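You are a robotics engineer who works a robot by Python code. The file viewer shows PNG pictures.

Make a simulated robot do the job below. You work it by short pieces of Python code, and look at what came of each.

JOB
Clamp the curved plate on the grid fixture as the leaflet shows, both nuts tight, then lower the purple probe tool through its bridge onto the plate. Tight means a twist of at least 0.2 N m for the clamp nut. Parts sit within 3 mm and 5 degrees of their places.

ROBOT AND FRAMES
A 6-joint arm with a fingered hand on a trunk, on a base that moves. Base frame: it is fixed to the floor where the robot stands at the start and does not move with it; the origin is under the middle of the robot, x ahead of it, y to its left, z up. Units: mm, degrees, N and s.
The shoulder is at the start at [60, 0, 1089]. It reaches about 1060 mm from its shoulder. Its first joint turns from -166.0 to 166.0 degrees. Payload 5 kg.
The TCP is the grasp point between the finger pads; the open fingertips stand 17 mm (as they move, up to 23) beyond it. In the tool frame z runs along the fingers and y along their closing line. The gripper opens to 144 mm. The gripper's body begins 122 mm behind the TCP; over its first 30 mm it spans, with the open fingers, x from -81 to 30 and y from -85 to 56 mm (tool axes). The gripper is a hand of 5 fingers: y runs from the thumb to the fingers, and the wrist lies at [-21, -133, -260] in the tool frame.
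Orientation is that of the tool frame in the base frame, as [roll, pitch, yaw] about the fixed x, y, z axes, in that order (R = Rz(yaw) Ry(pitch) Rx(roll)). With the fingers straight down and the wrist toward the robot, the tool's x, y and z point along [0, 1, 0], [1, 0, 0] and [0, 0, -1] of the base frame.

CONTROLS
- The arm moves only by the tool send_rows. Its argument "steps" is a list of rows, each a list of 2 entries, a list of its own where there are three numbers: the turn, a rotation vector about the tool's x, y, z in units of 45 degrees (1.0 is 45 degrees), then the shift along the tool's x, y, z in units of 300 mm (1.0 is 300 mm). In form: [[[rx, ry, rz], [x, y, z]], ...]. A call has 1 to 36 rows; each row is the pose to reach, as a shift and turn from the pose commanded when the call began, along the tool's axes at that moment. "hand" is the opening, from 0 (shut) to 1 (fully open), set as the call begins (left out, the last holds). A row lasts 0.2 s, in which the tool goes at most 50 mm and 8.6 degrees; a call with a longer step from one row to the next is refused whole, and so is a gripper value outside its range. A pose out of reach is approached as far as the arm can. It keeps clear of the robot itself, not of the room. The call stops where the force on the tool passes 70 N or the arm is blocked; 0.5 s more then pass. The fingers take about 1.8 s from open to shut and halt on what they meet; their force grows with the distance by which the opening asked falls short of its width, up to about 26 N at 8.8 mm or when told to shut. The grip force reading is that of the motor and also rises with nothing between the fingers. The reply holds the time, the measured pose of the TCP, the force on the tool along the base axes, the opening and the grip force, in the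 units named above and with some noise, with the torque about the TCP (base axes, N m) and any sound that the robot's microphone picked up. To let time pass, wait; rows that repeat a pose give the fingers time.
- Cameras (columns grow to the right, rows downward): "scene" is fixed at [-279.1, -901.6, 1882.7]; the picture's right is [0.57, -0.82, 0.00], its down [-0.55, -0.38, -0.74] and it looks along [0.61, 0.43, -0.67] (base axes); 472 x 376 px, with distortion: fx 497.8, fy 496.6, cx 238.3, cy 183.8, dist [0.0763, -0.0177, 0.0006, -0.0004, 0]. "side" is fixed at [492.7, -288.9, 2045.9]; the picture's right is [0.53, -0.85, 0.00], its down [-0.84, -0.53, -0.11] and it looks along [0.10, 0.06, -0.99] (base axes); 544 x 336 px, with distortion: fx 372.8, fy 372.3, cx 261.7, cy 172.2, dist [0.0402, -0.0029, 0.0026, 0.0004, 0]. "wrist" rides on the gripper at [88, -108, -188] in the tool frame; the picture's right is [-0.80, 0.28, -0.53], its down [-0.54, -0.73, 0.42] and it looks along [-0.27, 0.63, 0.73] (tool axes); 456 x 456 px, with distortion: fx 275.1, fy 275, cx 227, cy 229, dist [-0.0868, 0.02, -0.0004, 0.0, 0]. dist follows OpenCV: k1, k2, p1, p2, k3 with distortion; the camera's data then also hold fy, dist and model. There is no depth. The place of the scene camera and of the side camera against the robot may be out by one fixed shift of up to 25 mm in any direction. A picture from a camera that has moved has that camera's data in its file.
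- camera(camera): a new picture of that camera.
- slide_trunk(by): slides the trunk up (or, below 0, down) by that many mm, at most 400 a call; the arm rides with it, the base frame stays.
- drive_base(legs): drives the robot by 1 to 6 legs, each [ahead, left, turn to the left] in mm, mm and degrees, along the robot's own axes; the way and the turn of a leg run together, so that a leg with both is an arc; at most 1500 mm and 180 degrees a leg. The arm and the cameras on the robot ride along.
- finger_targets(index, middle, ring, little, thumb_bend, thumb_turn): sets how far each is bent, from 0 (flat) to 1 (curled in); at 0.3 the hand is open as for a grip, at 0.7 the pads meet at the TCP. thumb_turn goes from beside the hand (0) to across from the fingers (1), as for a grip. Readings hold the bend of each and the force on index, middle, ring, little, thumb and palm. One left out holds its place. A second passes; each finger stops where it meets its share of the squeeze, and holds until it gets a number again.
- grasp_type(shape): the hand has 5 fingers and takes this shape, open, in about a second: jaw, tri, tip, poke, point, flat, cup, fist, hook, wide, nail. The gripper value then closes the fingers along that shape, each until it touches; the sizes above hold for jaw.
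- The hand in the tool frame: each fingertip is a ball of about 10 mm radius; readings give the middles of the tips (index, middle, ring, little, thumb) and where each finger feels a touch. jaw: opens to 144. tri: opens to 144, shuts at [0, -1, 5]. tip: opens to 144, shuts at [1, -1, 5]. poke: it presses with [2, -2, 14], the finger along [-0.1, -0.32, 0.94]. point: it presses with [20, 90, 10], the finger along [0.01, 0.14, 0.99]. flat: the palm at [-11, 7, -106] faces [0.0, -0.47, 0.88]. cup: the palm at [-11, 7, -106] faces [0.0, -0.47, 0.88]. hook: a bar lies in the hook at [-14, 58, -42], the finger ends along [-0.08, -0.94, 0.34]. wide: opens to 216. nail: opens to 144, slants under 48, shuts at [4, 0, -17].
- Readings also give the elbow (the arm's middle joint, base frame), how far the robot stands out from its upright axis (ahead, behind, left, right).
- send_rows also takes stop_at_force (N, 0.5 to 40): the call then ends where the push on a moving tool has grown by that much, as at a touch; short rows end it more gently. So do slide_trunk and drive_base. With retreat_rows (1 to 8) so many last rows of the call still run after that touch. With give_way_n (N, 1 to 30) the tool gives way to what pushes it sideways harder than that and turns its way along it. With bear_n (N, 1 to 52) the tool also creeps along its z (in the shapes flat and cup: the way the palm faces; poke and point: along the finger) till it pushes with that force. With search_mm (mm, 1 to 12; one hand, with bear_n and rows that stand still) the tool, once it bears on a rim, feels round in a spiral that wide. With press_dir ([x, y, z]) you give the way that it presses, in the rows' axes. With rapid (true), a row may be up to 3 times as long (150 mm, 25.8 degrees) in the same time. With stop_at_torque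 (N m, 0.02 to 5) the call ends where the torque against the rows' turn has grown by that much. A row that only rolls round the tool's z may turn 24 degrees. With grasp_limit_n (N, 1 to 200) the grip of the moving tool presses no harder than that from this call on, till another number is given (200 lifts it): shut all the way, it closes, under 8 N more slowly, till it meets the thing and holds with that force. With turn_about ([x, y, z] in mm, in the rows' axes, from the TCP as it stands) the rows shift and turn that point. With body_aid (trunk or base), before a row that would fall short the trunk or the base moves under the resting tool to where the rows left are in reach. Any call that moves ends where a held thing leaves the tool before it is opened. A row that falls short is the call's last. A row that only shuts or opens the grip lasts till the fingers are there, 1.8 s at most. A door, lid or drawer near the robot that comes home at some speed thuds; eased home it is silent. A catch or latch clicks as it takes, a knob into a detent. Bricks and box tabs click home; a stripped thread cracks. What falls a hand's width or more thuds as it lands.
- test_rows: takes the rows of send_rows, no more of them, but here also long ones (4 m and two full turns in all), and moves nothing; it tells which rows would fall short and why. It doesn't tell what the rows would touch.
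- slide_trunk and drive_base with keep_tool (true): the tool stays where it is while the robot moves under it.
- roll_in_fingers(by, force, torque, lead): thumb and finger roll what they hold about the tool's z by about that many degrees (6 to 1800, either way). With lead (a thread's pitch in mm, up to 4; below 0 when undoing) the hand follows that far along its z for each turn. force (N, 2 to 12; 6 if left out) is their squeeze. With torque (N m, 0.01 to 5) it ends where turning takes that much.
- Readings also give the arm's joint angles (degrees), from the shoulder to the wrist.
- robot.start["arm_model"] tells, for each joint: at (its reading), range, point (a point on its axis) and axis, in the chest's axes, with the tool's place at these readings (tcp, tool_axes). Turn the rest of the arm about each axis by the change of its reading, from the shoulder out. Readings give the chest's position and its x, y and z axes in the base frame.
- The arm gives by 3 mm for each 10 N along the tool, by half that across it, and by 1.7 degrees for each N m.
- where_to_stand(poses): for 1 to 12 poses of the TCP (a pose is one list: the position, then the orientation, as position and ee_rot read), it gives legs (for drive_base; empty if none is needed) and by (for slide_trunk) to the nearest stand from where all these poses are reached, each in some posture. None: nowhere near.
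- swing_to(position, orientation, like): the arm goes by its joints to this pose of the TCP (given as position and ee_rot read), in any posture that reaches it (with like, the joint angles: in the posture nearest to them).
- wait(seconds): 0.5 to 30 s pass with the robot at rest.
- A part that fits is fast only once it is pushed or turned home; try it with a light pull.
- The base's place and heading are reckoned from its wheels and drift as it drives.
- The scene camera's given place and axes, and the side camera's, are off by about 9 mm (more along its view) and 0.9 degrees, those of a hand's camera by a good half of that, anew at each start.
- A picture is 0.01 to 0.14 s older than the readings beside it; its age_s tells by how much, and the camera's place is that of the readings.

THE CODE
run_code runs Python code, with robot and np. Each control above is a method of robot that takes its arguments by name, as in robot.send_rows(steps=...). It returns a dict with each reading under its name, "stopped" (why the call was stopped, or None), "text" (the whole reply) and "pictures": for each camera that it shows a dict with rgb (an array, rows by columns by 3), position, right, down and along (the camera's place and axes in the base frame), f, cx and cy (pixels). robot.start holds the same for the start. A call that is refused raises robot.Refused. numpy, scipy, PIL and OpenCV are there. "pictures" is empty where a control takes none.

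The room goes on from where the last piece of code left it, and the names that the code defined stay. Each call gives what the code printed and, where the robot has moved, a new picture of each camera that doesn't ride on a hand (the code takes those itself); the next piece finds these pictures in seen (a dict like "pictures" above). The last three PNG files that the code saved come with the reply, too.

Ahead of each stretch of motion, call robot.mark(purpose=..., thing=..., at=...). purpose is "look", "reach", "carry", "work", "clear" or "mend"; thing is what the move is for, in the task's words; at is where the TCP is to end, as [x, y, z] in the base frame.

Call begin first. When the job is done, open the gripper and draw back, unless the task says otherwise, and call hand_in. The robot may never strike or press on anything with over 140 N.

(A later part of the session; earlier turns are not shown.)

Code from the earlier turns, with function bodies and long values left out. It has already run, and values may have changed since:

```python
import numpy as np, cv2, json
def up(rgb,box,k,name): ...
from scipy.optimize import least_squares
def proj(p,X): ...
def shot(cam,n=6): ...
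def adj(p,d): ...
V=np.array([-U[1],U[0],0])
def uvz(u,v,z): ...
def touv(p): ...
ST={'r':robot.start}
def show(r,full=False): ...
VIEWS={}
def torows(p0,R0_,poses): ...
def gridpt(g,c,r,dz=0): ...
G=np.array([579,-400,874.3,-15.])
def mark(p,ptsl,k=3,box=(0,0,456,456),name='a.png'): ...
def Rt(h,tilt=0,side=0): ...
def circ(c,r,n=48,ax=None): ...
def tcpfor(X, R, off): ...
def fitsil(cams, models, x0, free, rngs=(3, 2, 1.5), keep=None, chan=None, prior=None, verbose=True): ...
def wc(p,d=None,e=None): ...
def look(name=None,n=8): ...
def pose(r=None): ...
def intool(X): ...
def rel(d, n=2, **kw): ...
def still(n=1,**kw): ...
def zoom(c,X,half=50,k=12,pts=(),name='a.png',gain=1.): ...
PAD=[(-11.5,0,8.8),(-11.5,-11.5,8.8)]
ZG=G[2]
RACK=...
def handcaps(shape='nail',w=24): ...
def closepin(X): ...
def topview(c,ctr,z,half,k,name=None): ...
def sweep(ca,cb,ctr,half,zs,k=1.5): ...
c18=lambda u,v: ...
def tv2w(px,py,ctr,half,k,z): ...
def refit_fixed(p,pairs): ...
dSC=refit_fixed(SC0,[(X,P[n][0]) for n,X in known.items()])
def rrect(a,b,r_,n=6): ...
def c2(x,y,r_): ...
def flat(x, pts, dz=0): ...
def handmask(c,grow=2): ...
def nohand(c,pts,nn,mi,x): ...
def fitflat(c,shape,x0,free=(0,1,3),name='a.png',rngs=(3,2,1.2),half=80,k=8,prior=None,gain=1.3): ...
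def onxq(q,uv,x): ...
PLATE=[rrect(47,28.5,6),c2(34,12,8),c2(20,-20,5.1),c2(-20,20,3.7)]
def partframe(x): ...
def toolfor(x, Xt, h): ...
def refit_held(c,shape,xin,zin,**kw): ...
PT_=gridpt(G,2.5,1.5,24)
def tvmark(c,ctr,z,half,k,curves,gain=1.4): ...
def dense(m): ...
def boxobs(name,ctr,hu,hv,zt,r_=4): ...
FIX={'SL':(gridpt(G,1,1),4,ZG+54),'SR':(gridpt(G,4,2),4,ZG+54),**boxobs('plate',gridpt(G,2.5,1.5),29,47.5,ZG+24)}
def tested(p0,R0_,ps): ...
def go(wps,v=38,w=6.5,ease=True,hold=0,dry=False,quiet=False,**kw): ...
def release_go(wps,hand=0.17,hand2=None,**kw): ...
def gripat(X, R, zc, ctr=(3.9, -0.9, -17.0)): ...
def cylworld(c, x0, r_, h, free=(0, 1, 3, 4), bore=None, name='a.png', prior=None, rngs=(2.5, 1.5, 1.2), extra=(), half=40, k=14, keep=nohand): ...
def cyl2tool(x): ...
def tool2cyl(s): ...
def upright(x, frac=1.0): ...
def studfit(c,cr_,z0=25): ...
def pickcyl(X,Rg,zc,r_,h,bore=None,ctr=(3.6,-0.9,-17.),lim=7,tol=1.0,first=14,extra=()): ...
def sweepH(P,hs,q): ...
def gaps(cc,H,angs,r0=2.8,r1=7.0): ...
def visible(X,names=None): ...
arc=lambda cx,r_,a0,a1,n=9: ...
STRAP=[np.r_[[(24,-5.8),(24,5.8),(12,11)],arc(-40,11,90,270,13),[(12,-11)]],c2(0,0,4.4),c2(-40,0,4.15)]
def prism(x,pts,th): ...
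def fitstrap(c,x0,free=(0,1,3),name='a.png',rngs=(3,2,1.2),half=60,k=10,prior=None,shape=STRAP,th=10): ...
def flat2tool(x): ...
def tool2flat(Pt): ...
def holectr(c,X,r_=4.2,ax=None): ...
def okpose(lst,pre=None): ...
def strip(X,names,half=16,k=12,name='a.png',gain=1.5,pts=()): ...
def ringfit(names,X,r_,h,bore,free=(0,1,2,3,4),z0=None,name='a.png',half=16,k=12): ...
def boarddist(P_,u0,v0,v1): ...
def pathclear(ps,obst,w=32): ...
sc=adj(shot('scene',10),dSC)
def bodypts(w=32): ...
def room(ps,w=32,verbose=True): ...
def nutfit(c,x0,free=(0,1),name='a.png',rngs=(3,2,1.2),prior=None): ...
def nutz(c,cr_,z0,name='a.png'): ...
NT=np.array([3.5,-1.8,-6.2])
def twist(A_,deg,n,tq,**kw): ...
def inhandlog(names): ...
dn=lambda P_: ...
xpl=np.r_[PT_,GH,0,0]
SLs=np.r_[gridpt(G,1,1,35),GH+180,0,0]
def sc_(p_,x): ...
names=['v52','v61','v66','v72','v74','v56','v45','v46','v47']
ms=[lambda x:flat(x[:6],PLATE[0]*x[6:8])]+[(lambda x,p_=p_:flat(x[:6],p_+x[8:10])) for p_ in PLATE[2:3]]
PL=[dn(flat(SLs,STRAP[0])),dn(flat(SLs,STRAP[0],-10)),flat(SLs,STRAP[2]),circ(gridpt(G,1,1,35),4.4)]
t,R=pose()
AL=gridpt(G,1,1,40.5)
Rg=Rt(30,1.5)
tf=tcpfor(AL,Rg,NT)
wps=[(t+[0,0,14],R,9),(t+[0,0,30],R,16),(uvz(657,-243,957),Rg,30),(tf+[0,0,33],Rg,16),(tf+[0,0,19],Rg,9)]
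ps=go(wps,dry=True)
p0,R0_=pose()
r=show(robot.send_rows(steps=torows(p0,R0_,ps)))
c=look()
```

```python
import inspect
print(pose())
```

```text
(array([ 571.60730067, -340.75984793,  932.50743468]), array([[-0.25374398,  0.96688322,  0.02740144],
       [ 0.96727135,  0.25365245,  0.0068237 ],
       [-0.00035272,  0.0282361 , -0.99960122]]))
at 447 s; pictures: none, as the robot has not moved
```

```python
c=look()
from PIL import Image
Image.fromarray(c['rgb']).resize((1368,1368),Image.LANCZOS).save('a.png')
s=adj(shot('scene'),dSC)
zoom2=lambda c,X,half,k,name: mark(c,[],k,(int(proj(c,X)[0][0]-half),int(proj(c,X)[0][1]-half),int(proj(c,X)[0][0]+half),int(proj(c,X)[0][1]+half)),name)
zoom2(s,gridpt(G,2.5,1.5,20),50,12,'b.png')
print(AL,tf,pose()[0], ST['r']['joint_angles'] if 'joint_angles' in ST['r'] else ST['r'].keys())
```

```text
v124 lm 79 holes 6 e [-0.15  0.45  0.47 -0.07  0.04  0.01] med 0.13 tcp [ 571.6 -340.8  932.5] [178.38   0.02 104.7 ]
[ 568.4866874  -337.90296332  919.94232463] [ 571.28739169 -340.7759835   913.79156773] [ 571.60807795 -340.75841542  932.5085772 ] dict_keys(['stopped', 'text', 'time_s', 'position', 'ee_rot', 'contact_force', 'ft_torque', 'gripper_width', 'gripper_force', 'shape', 'bend', 'finger forces', 'fingertips', 'joint angles', 'elbow', "joints allow a turn about the tool's z of", 'trunk travel left (down, up)', 'robot x, y, heading', 'stands out', 'chest position', 'chest axes', 'pictures'])
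at 447 s; pictures: a.png, b.png
```

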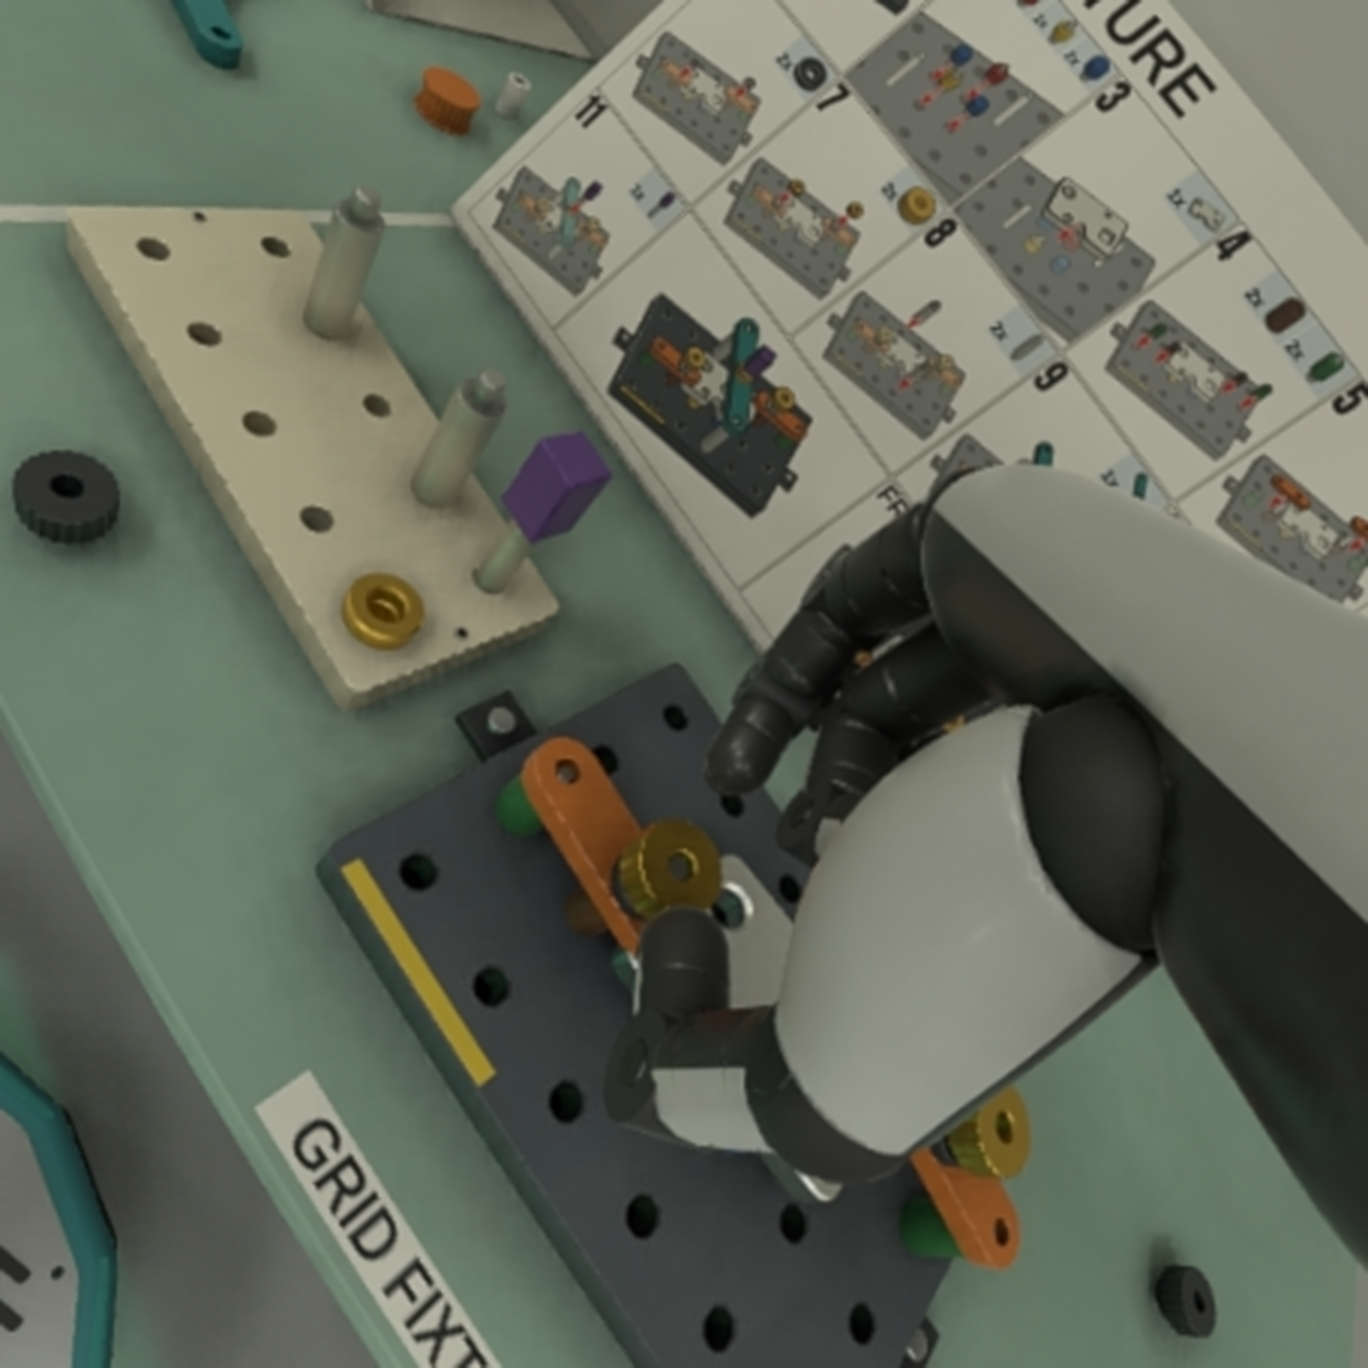

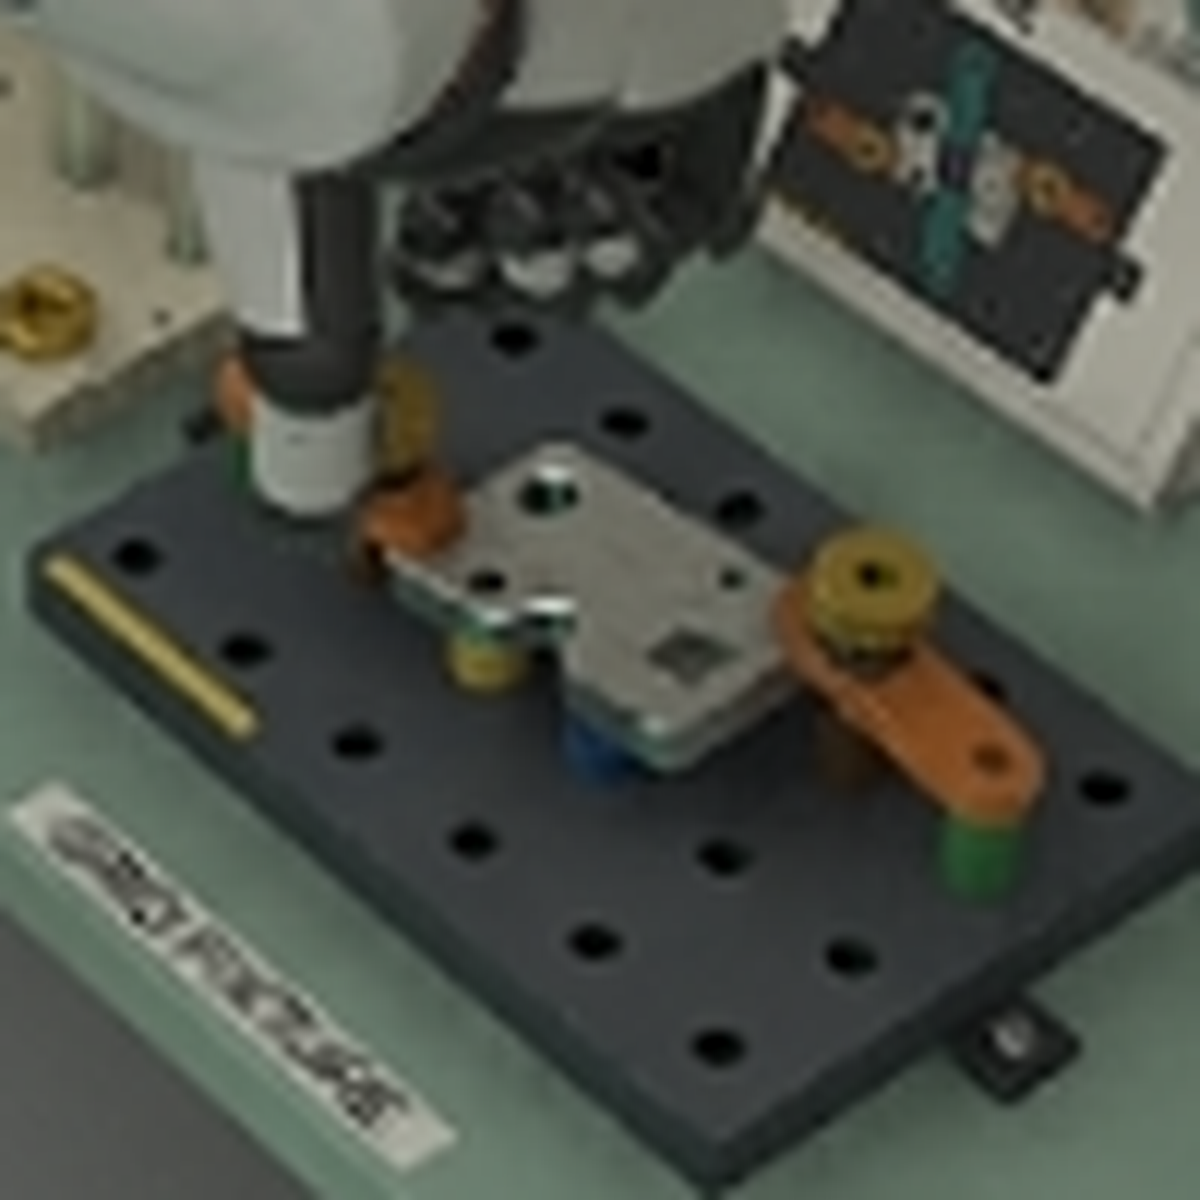

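```python
ST['tip_scene']=s; 
x=nutz(c,(1,1),40.2,name='a.png')
print('nut in tool',intool(AL).round(2),NT)
robot.mark(purpose='mend',thing='left clamp nut',at=list(map(float,tf)))
r=go([(tf+[0,0,6],Rg,6),(tf,Rg,4)],ease=False,stop_at_force=3,quiet=True)
c=look();print('nut in tool',intool(AL).round(2),r['fingertips'])
zoom(c,AL+[0,0,10],50,12,name='b.png',gain=1.3)
```

```text
fit n 192 med 0.24
  nut [ 568.49 -337.9   919.72    0.      0.  ] in tool [ 3.56 -2.65 12.72]
nut bottom 39.84
nut in tool [ 3.56 -2.65 12.5 ] [ 3.5 -1.8 -6.2]
t 448.5 pos [571.8, -340.5, 914.5] rot [178.4, 0.1, 105.0] F [0.7, -0.3, -0.6] T [-0.02, -0.01, -0.01] w 38.0 gf 0.1 stop None
    finger forces: [0.0, 0.0, 0.1, 0.1, 0.1, 0.0]
    joints allow a turn about the tool's z of: [20.0, -70.0]
v125 lm 70 holes 6 e [-0.35  0.91 -0.27  0.05  0.01  0.08] med 0.14 tcp [ 572.1 -340.1  914.3] [178.37  -0.02 105.13]
nut in tool [ 3.1  -2.77 -5.75] [[2.9, 29.4, -15.8], [-13.2, -5.9, -67.1], [-34.7, -10.0, -78.2], [-50.6, -11.5, -88.7], [2.6, -30.6, -17.3]]
at 449 s; pictures: scene, side, a.png, b.png
```

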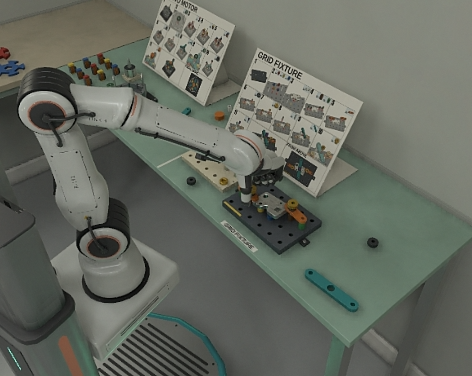

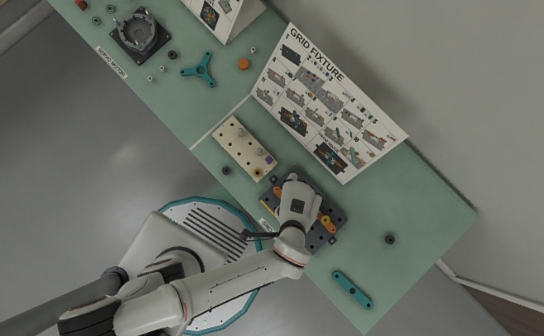

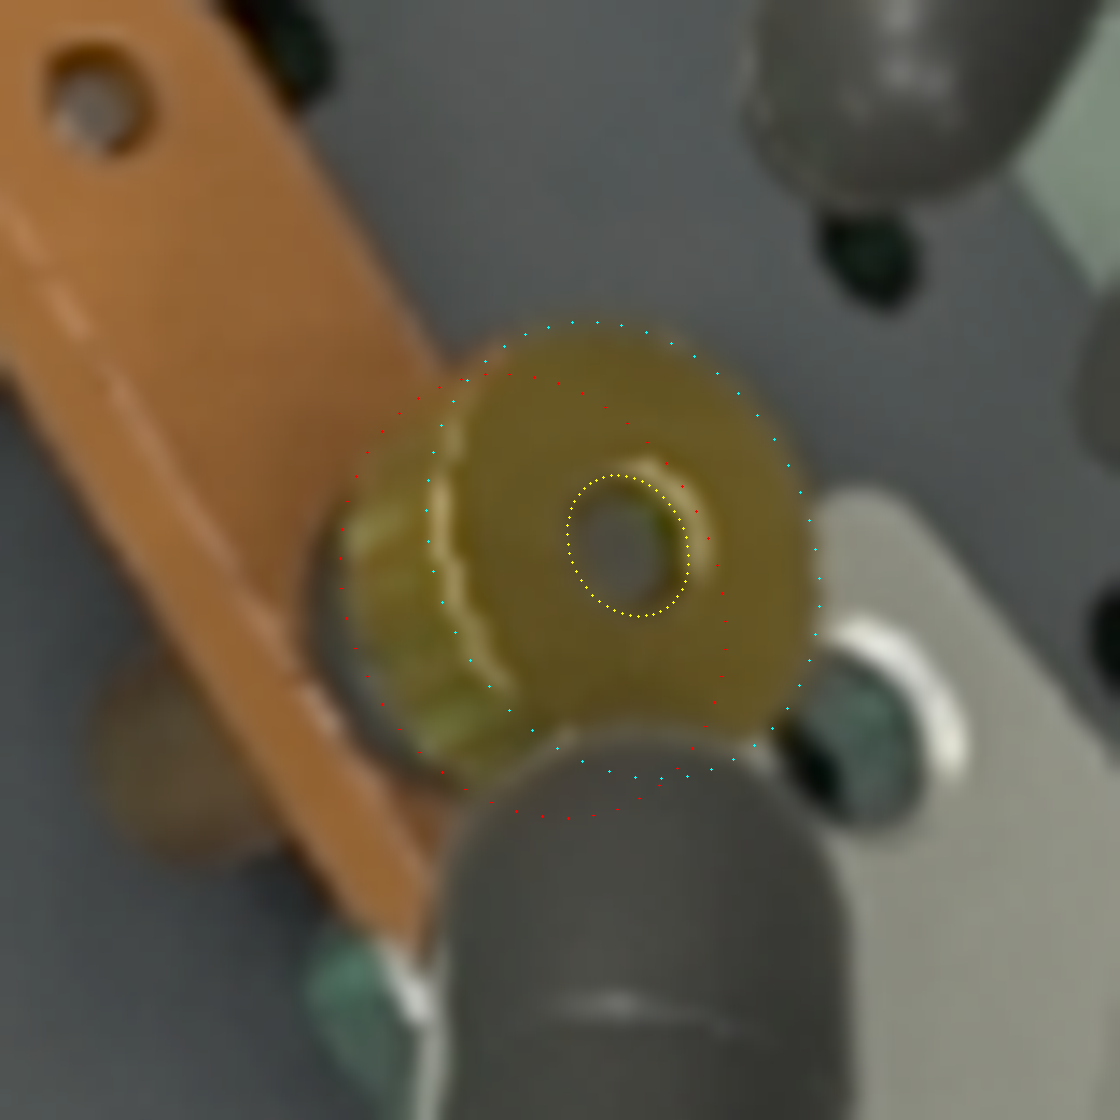

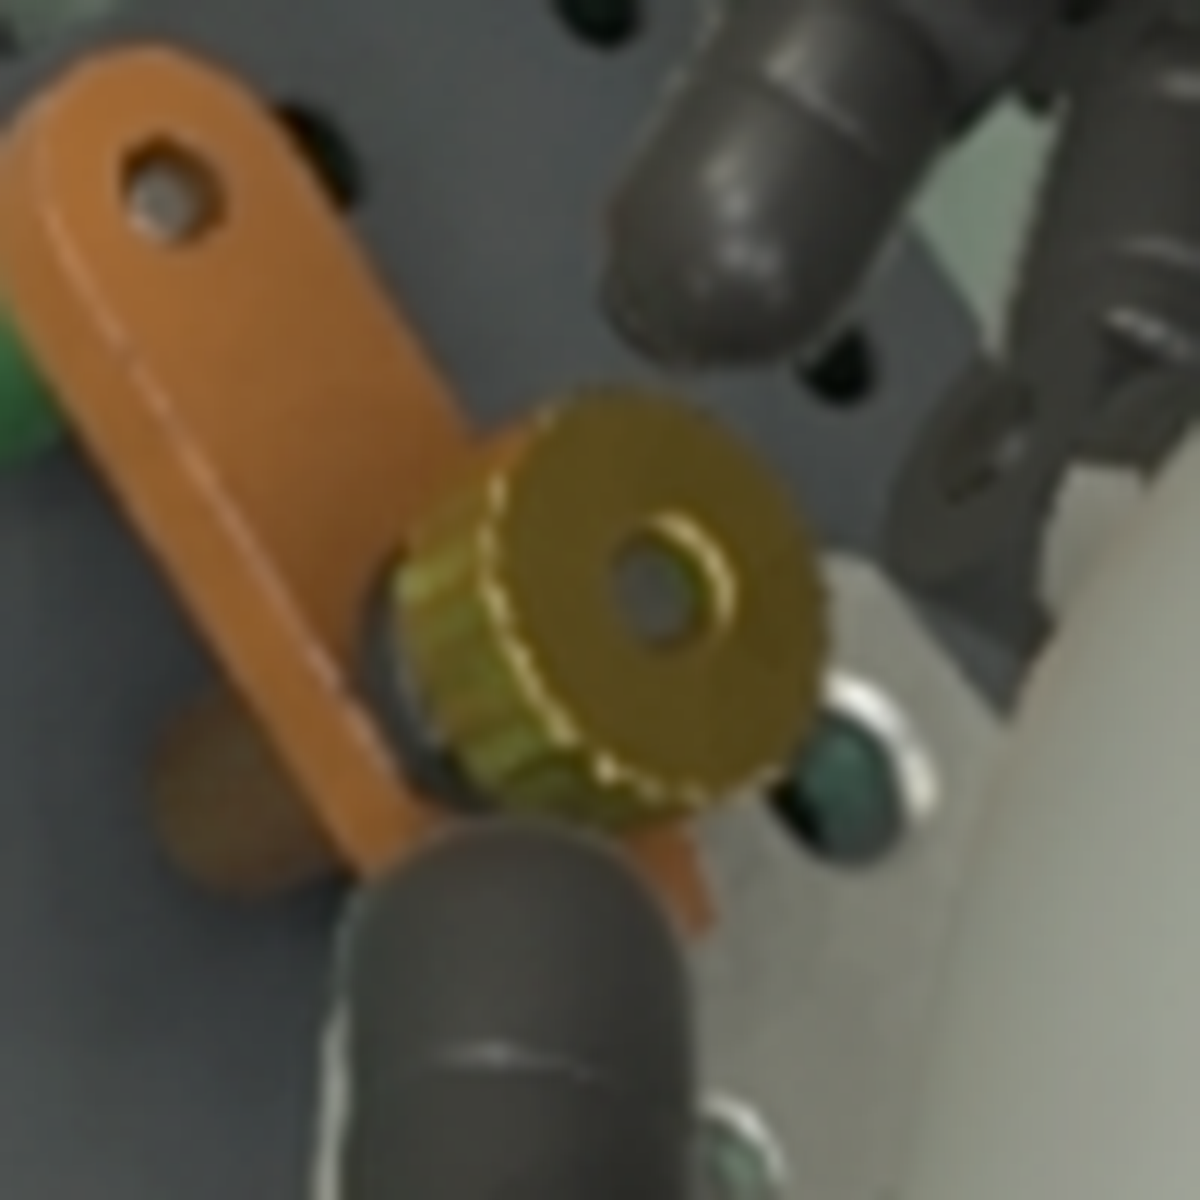

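```python
t,R=pose();o=intool(AL);d=o-np.array(NT)
r=rel(R@d,1,hand=0,grasp_limit_n=24)
r=still(1,hand=0,grasp_limit_n=24)
c=look();print(intool(AL).round(2),r['fingertips'])
r=twist(AL,-45,9,0.6)
c=look();print(intool(AL).round(2))
zoom(c,AL+[0,0,10],50,12,name='b.png',gain=1.3)
s=adj(shot('scene'),dSC);zoom2(s,gridpt(G,2.5,1.5,20),50,12,'a.png')
```

```text
t 449.2 pos [570.5, -342.8, 913.9] rot [178.4, 0.1, 105.0] F [-0.5, 0.4, 0.3] T [0.0, -0.02, 0.01] w 27.1 gf 0.5 stop None
    finger forces: [0.5, 0.0, 0.0, 0.0, 0.0, 0.1]
    touch: [[3.3, 13.8, -15.8], -, -, -, -]
    joints allow a turn about the tool's z of: [20.0, -70.0]
t 449.9 pos [570.7, -343.1, 913.4] rot [178.4, 0.1, 105.0] F [0.2, -0.5, -0.4] T [0.0, -0.04, -0.04] w 21.9 gf 24.2 stop None
    mean force: [0.85, -0.06, -0.27]
    finger forces: [20.1, 0.1, 0.1, 0.0, 19.9, 0.0]
    touch: [[3.7, 12.8, -17.5], -, -, -, [4.3, -14.0, -18.8]]
    joints allow a turn about the tool's z of: [20.0, -70.0]
v126 lm 70 holes 6 e [ 0.03  1.32 -0.58  0.02  0.07  0.09] med 0.12 tcp [ 571.1 -341.6  913. ] [178.39   0.02 105.13]
[ 4.23 -1.37 -7.  ] [[3.8, 20.4, -16.8], [-12.1, -6.5, -75.3], [-35.9, -10.0, -84.7], [-51.1, -11.1, -94.7], [2.6, -21.8, -18.4]]
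t 452.1 pos [572.8, -340.2, 913.5] rot [178.6, -0.3, 150.0] F [0.5, -2.5, 0.3] T [-0.02, 0.07, -0.02] w 21.3 gf 23.9 stop None
    finger forces: [19.6, 0.1, 0.0, 0.1, 21.9, 0.0]
    touch: [[4.5, 13.1, -17.4], -, -, -, [4.6, -14.2, -19.6]]
    joints allow a turn about the tool's z of: [70.0, -30.0]
torque about the stud [-0.065  0.06  -0.025] [[3.6, 18.4, -15.3], [-12.4, -2.6, -83.4], [-35.6, -6.4, -93.1], [-53.4, -8.3, -100.6], [3.7, -22.6, -19.3]]
v127 lm 5 holes 4 e [-0.36  0.84  0.3   0.11 -0.42 -0.69] med 0.48 tcp [ 572.9 -338.9  913.5] [178.33   0.08 149.3 ]
[ 4.3  -1.17 -6.44]
at 452 s; pictures: scene, side, b.png, a.png
```

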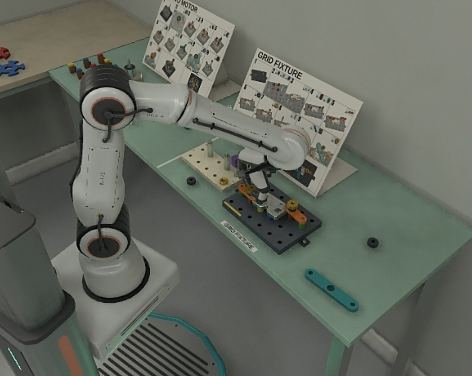

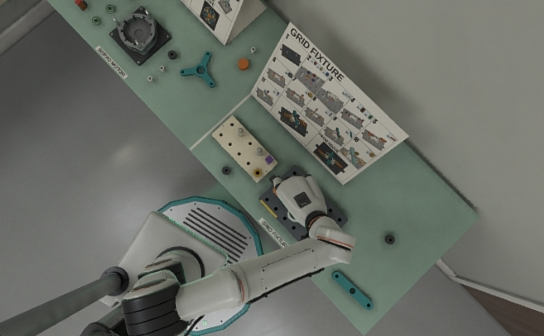

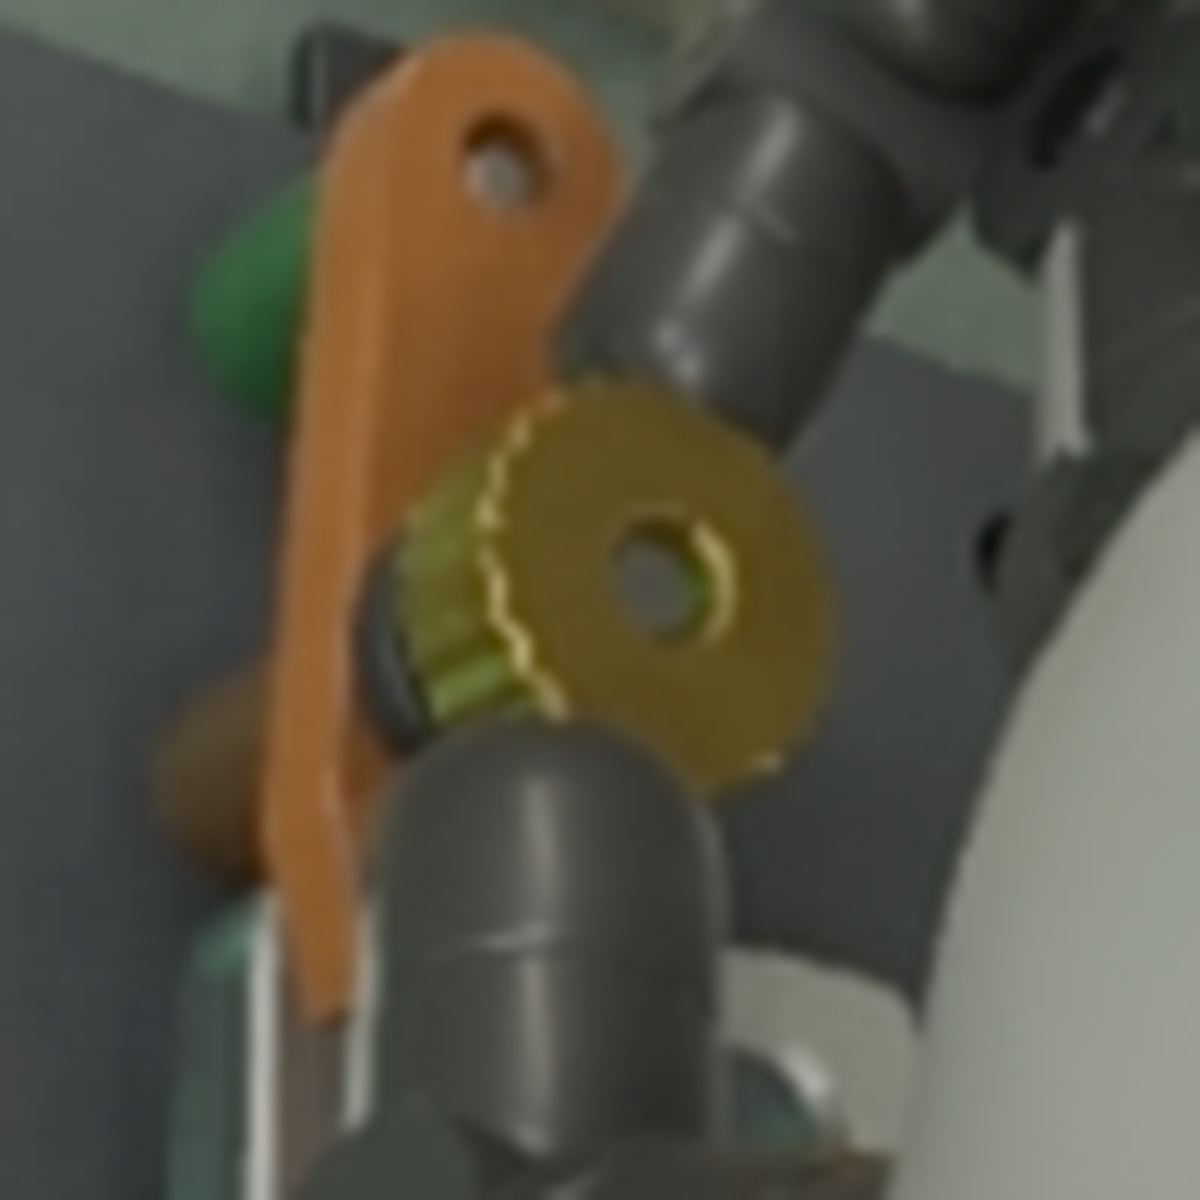

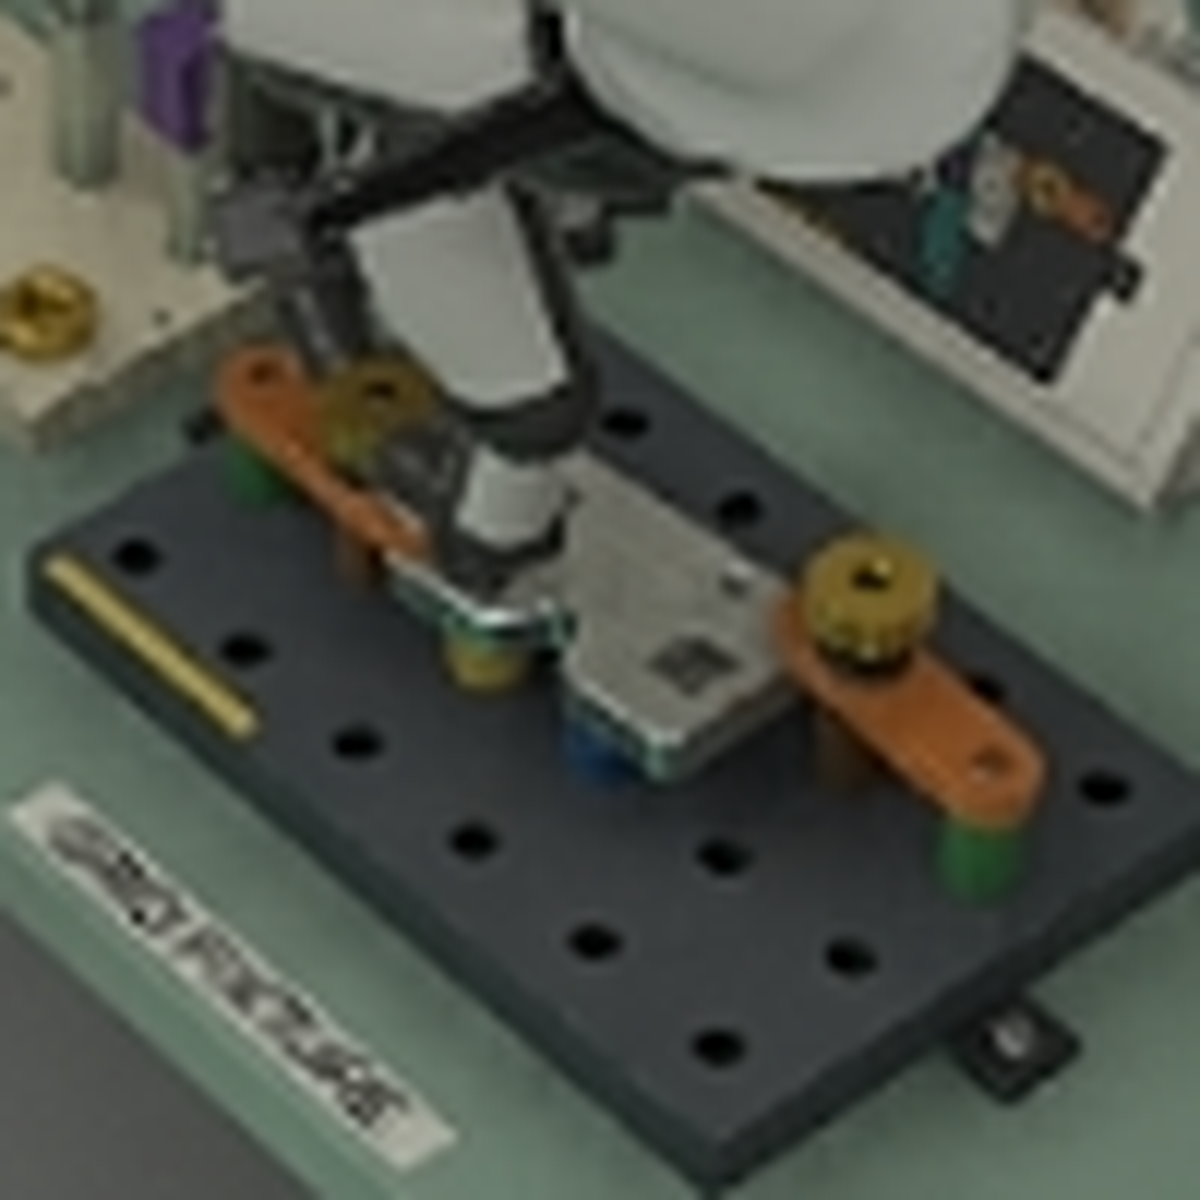

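```python
import glob
fs=sorted(glob.glob('pics/*'));print(len(fs),fs[:3],fs[-6:])
import os
fs=sorted(fs,key=os.path.getmtime);print([f for f in fs if 'scene' in f][-70:])
print({k:v for k,v in sc.items() if k!='rgb'})
```

```text
2890 ['pics/000_scene.json', 'pics/000_scene.png', 'pics/000_side.json'] ['pics/997_wrist.json', 'pics/997_wrist.png', 'pics/998_wrist.json', 'pics/998_wrist.png', 'pics/999_wrist.json', 'pics/999_wrist.png']
['pics/549_scene.json', 'pics/549_scene.png', 'pics/560_scene.json', 'pics/560_scene.png', 'pics/571_scene.json', 'pics/571_scene.png', 'pics/583_scene.json', 'pics/583_scene.png', 'pics/603_scene.json', 'pics/603_scene.png', 'pics/614_scene.json', 'pics/614_scene.png', 'pics/625_scene.json', 'pics/625_scene.png', 'pics/626_scene.json', 'pics/626_scene.png', 'pics/627_scene.json', 'pics/627_scene.png', 'pics/628_scene.json', 'pics/628_scene.png', 'pics/629_scene.json', 'pics/629_scene.png', 'pics/630_scene.json', 'pics/630_scene.png', 'pics/631_scene.json', 'pics/631_scene.png', 'pics/650_scene.json', 'pics/650_scene.png', 'pics/670_scene.json', 'pics/670_scene.png', 'pics/682_scene.json', 'pics/682_scene.png', 'pics/693_scene.json', 'pics/693_scene.png', 'pics/705_scene.json', 'pics/705_scene.png', 'pics/725_scene.json', 'pics/725_scene.png', 'pics/737_scene.json', 'pics/737_scene.png', 'pics/748_scene.json', 'pics/748_scene.png', 'pics/759_scene.json', 'pics/759_scene.png', 'pics/786_scene.json', 'pics/786_scene.png', 'pics/796_scene.json', 'pics/796_scene.png', 'pics/822_scene.json', 'pics/822_scene.png', 'pics/844_scene.json', 'pics/844_scene.png', 'pics/864_scene.json', 'pics/864_scene.png', 'pics/876_scene.json', 'pics/876_scene.png', 'pics/903_scene.json', 'pics/903_scene.png', 'pics/913_scene.json', 'pics/913_scene.png', 'pics/916_scene.json',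 'pics/916_scene.png', 'pics/921_scene.json', 'pics/921_scene.png', 'pics/933_scene.json', 'pics/933_scene.png', 'pics/953_scene.json', 'pics/953_scene.png', 'pics/965_scene.json', 'pics/965_scene.png']
{'position': array([-277.18941926, -896.88974976, 1867.35006549]), 'right': array([ 0.57725171, -0.81653136, -0.00392749]), 'down': array([-0.54967414, -0.38494146, -0.74137562]), 'along': array([ 0.6038831 ,  0.43013771, -0.67099914]), 'f': 497.8, 'cx': 238.3, 'cy': 183.8, 'fy': 496.6, 'dist': array([ 0.0763, -0.0177,  0.0006, -0.0004,  0.    ]), 'model': 'radial', 'age_s': 0.12}
at 452 s; pictures: none, as the robot has not moved
```

```python
sf=sorted([f for f in fs if f.endswith('scene.png')],key=lambda f:int(f.split('/')[1].split('_')[0]))
print(sf[-45:])
from PIL import ImageDraw
u0,v0=proj(s,gridpt(G,2.5,1.5,20))[0].astype(int)
sel=sf[-42:]
W=Image.new('RGB',(7*280,6*280))
for i,f in enumerate(sel):
    im=Image.open(f).convert('RGB').crop((u0-35,v0-35,u0+35,v0+35)).resize((280,280),Image.LANCZOS);ImageDraw.Draw(im).text((3,3),f[5:9],fill=(255,0,0));W.paste(im,(i%7*280,i//7*280))
W.save('a.png')
```

```text
['pics/1107_scene.png', 'pics/1108_scene.png', 'pics/1109_scene.png', 'pics/1110_scene.png', 'pics/1112_scene.png', 'pics/1124_scene.png', 'pics/1136_scene.png', 'pics/1138_scene.png', 'pics/1149_scene.png', 'pics/1169_scene.png', 'pics/1189_scene.png', 'pics/1199_scene.png', 'pics/1211_scene.png', 'pics/1222_scene.png', 'pics/1249_scene.png', 'pics/1259_scene.png', 'pics/1271_scene.png', 'pics/1291_scene.png', 'pics/1303_scene.png', 'pics/1330_scene.png', 'pics/1340_scene.png', 'pics/1350_scene.png', 'pics/1370_scene.png', 'pics/1380_scene.png', 'pics/1391_scene.png', 'pics/1404_scene.png', 'pics/1424_scene.png', 'pics/1445_scene.png', 'pics/1456_scene.png',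 'pics/1466_scene.png', 'pics/1494_scene.png', 'pics/1503_scene.png', 'pics/1504_scene.png', 'pics/1505_scene.png', 'pics/1506_scene.png', 'pics/1507_scene.png', 'pics/1508_scene.png', 'pics/1519_scene.png', 'pics/1539_scene.png', 'pics/1540_scene.png', 'pics/1541_scene.png', 'pics/1542_scene.png', 'pics/1543_scene.png', 'pics/1544_scene.png', 'pics/1545_scene.png']
at 452 s; pictures: a.png
```

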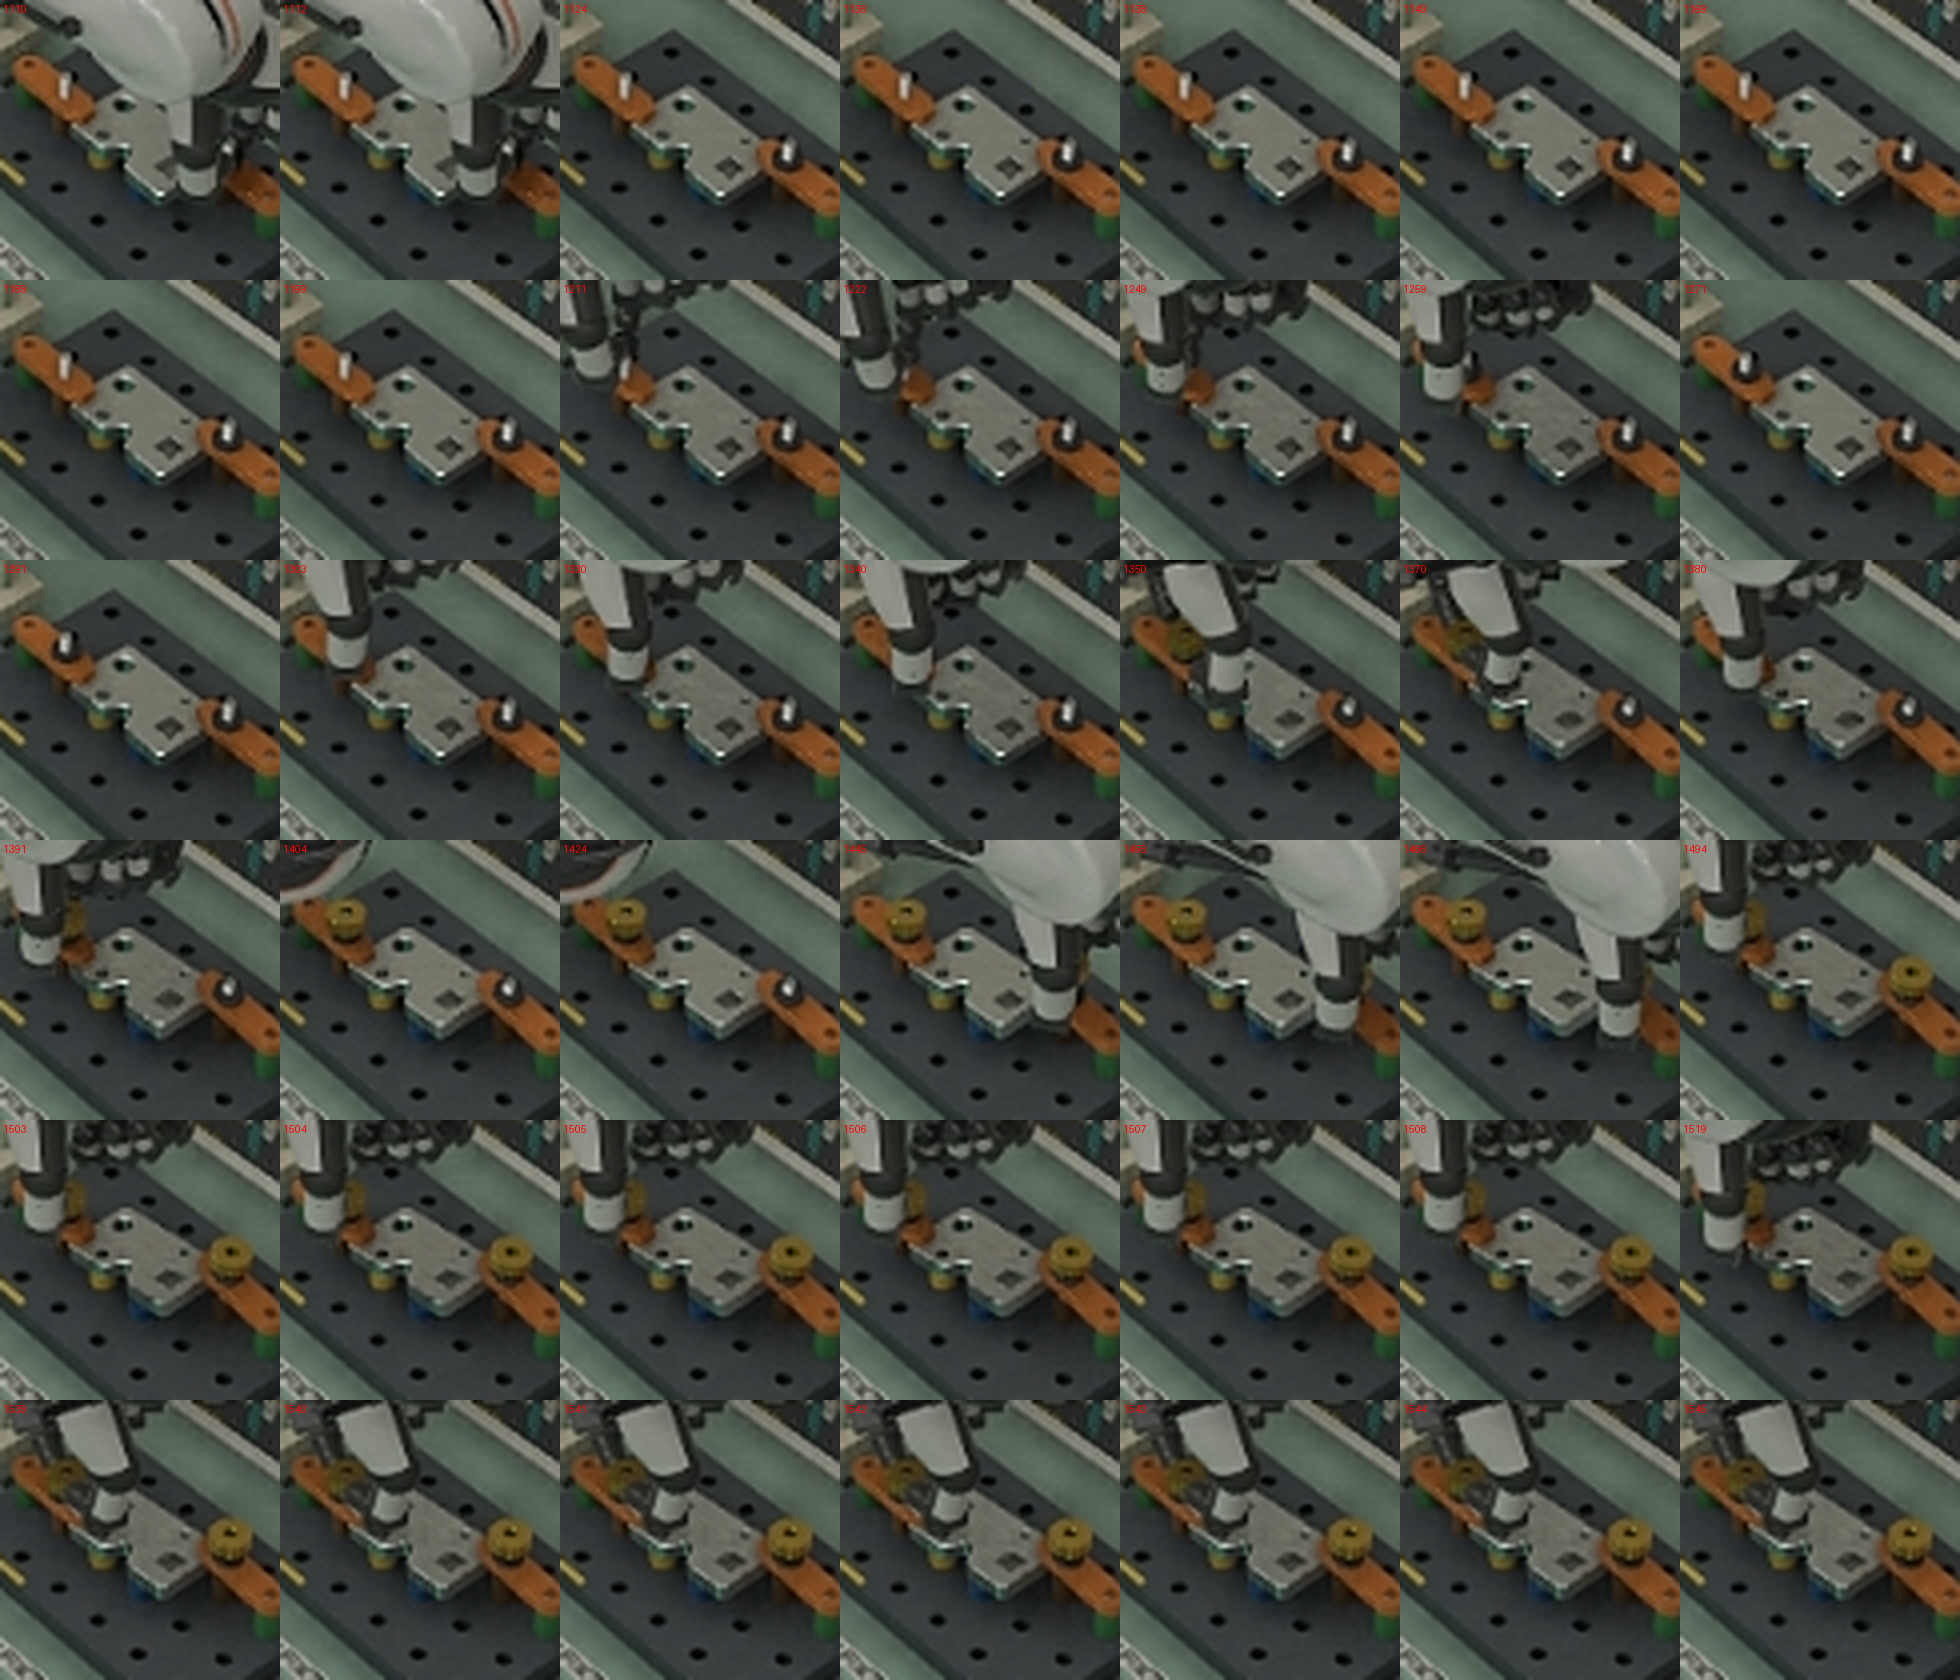

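```python
import cv2
from scipy import ndimage as ndi
ld=lambda n:np.array(Image.open('pics/%d_scene.png'%n).convert('RGB')).astype(float)
FLAT=np.mean([ld(n) for n in (1124,1136,1138,1149,1169,1189,1199,1271,1291)],0)
def trk(img,ref,ctr,half,rng=3):
    g=img.mean(2);h=ref.mean(2)
    yy,xx=np.mgrid[-half:half+.1:.5,-half:half+.1:.5]
    a=ndi.map_coordinates(h,[ctr[1]+yy,ctr[0]+xx],order=3);a=(a-a.mean())/a.std()
    gs=ndi.spline_filter(g)
    def f(d):
        b=ndi.map_coordinates(gs,[ctr[1]+yy+d[1],ctr[0]+xx+d[0]],order=3,prefilter=False);return ((b-b.mean())/b.std()-a).ravel()
    best=min([(np.sum(f((i,j))**2),i,j) for i in np.arange(-1,1.1,.5) for j in np.arange(-rng,1.1,.5)])
    s_=least_squares(f,best[1:],diff_step=None,x_scale=1);return s_.x,np.sqrt(np.mean(s_.fun**2))
QR=(u0-35+170/4-.5,v0-35+167/4-.5)
GHOLE=(u0-35+160/4-.5,v0-35+253/4-.5)
def gauge(img):
    a,e=trk(img,FLAT,QR,4.5);b,e2=trk(img,FLAT,GHOLE,4,1);print('code shift',a.round(2),round(e,2),'grid hole',b.round(2));return a
gauge(ST['tip_scene']['rgb'].astype(float));gauge(s['rgb'].astype(float));gauge(ld(1340));gauge(ld(1350));gauge(ld(1370));gauge(ld(1380))
print(proj(s,gridpt(G,3.2,1.2,24))-proj(s,gridpt(G,3.2,1.2,25)))
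```

```text
code shift [ 0.05 -2.24] 0.32 grid hole [-0.03  0.03]
code shift [ 0.23 -1.62] 0.33 grid hole [-0.01  0.01]
code shift [0.09 0.01] 0.19 grid hole [-0.04  0.  ]
code shift [ 0.08 -1.94] 0.35 grid hole [-0.03  0.02]
code shift [ 0.01 -1.86] 0.35 grid hole [-0.03  0.03]
code shift [ 0.13 -1.94] 0.37 grid hole [-0.06  0.02]
[[-0.01636495  0.25894424]]
at 452 s; pictures: none, as the robot has not moved
```

```python
r=show(robot.roll_in_fingers(by=-120,force=6,lead=-2),True)
s=adj(shot('scene'),dSC);gauge(s['rgb'].astype(float));zoom2(s,gridpt(G,2.5,1.5,20),50,12,'a.png')
c=look();x=nutz(c,(1,1),40.8,name='b.png')
```

```text
t 475.9 pos [568.4, -335.8, 915.7] rot [178.5, 0.3, 159.8] F [0.1, 0.8, 1.4] T [0.0, 0.05, 0.03] w 31.3 gf 0.1 stop None
    time_s: 475.9
    position: [568.4, -335.8, 915.7]
    ee_rot: [178.5, 0.3, 159.8]
    contact_force: [0.1, 0.8, 1.4]
    mean force: [-0.27, 0.4, 0.14]
    ft_torque: [0.0, 0.05, 0.03]
    gripper_width: 31.3
    gripper_force: 0.1
    shape: nail
    bend: [0.71, 0.93, 0.95, 0.96, 0.48, 1.0]
    finger forces: [0.0, 0.0, 0.0, 0.0, 0.0, 0.0]
    fingertips: [[2.7, 25.9, -16.7], [-12.7, -5.2, -67.3], [-34.6, -10.3, -78.6], [-50.7, -10.3, -88.5], [2.3, -27.2, -17.7]]
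    joint angles: [41.3, 7.5, 0.0, 113.0, 8.6, 93.1, -152.8]
    elbow: [256.5, -226.6, 1348.9]
    trunk travel left (down, up): [-411.0, 179.0]
    robot x, y, heading: [135.9, -174.4, 0.0]
    stands out: [527.0, 319.0, 319.0, 370.0]
    chest position: [134.5, -171.4, 1001.5]
    chest axes: [[1.0, -0.0003, -0.0005], [0.0003, 1.0, 0.0003], [0.0005, -0.0003, 1.0]]
    fingers rolled: -120.0
    strokes: 2
code shift [ 0.15 -0.64] 0.35 grid hole [-0.02  0.02]
v128 lm 3 holes 5 e [-0.65 -0.67 -0.68 -0.08  0.02  0.02] med 0.42 tcp [ 568.8 -336.1  915.3] [178.61   0.36 159.79]
  fit n 170 med 0.28
  nut [ 568.49 -337.9   920.25    0.      0.  ] in tool [-0.36 -1.67 -4.97]
nut bottom 40.37
at 476 s; pictures: scene, side, a.png, b.png
```

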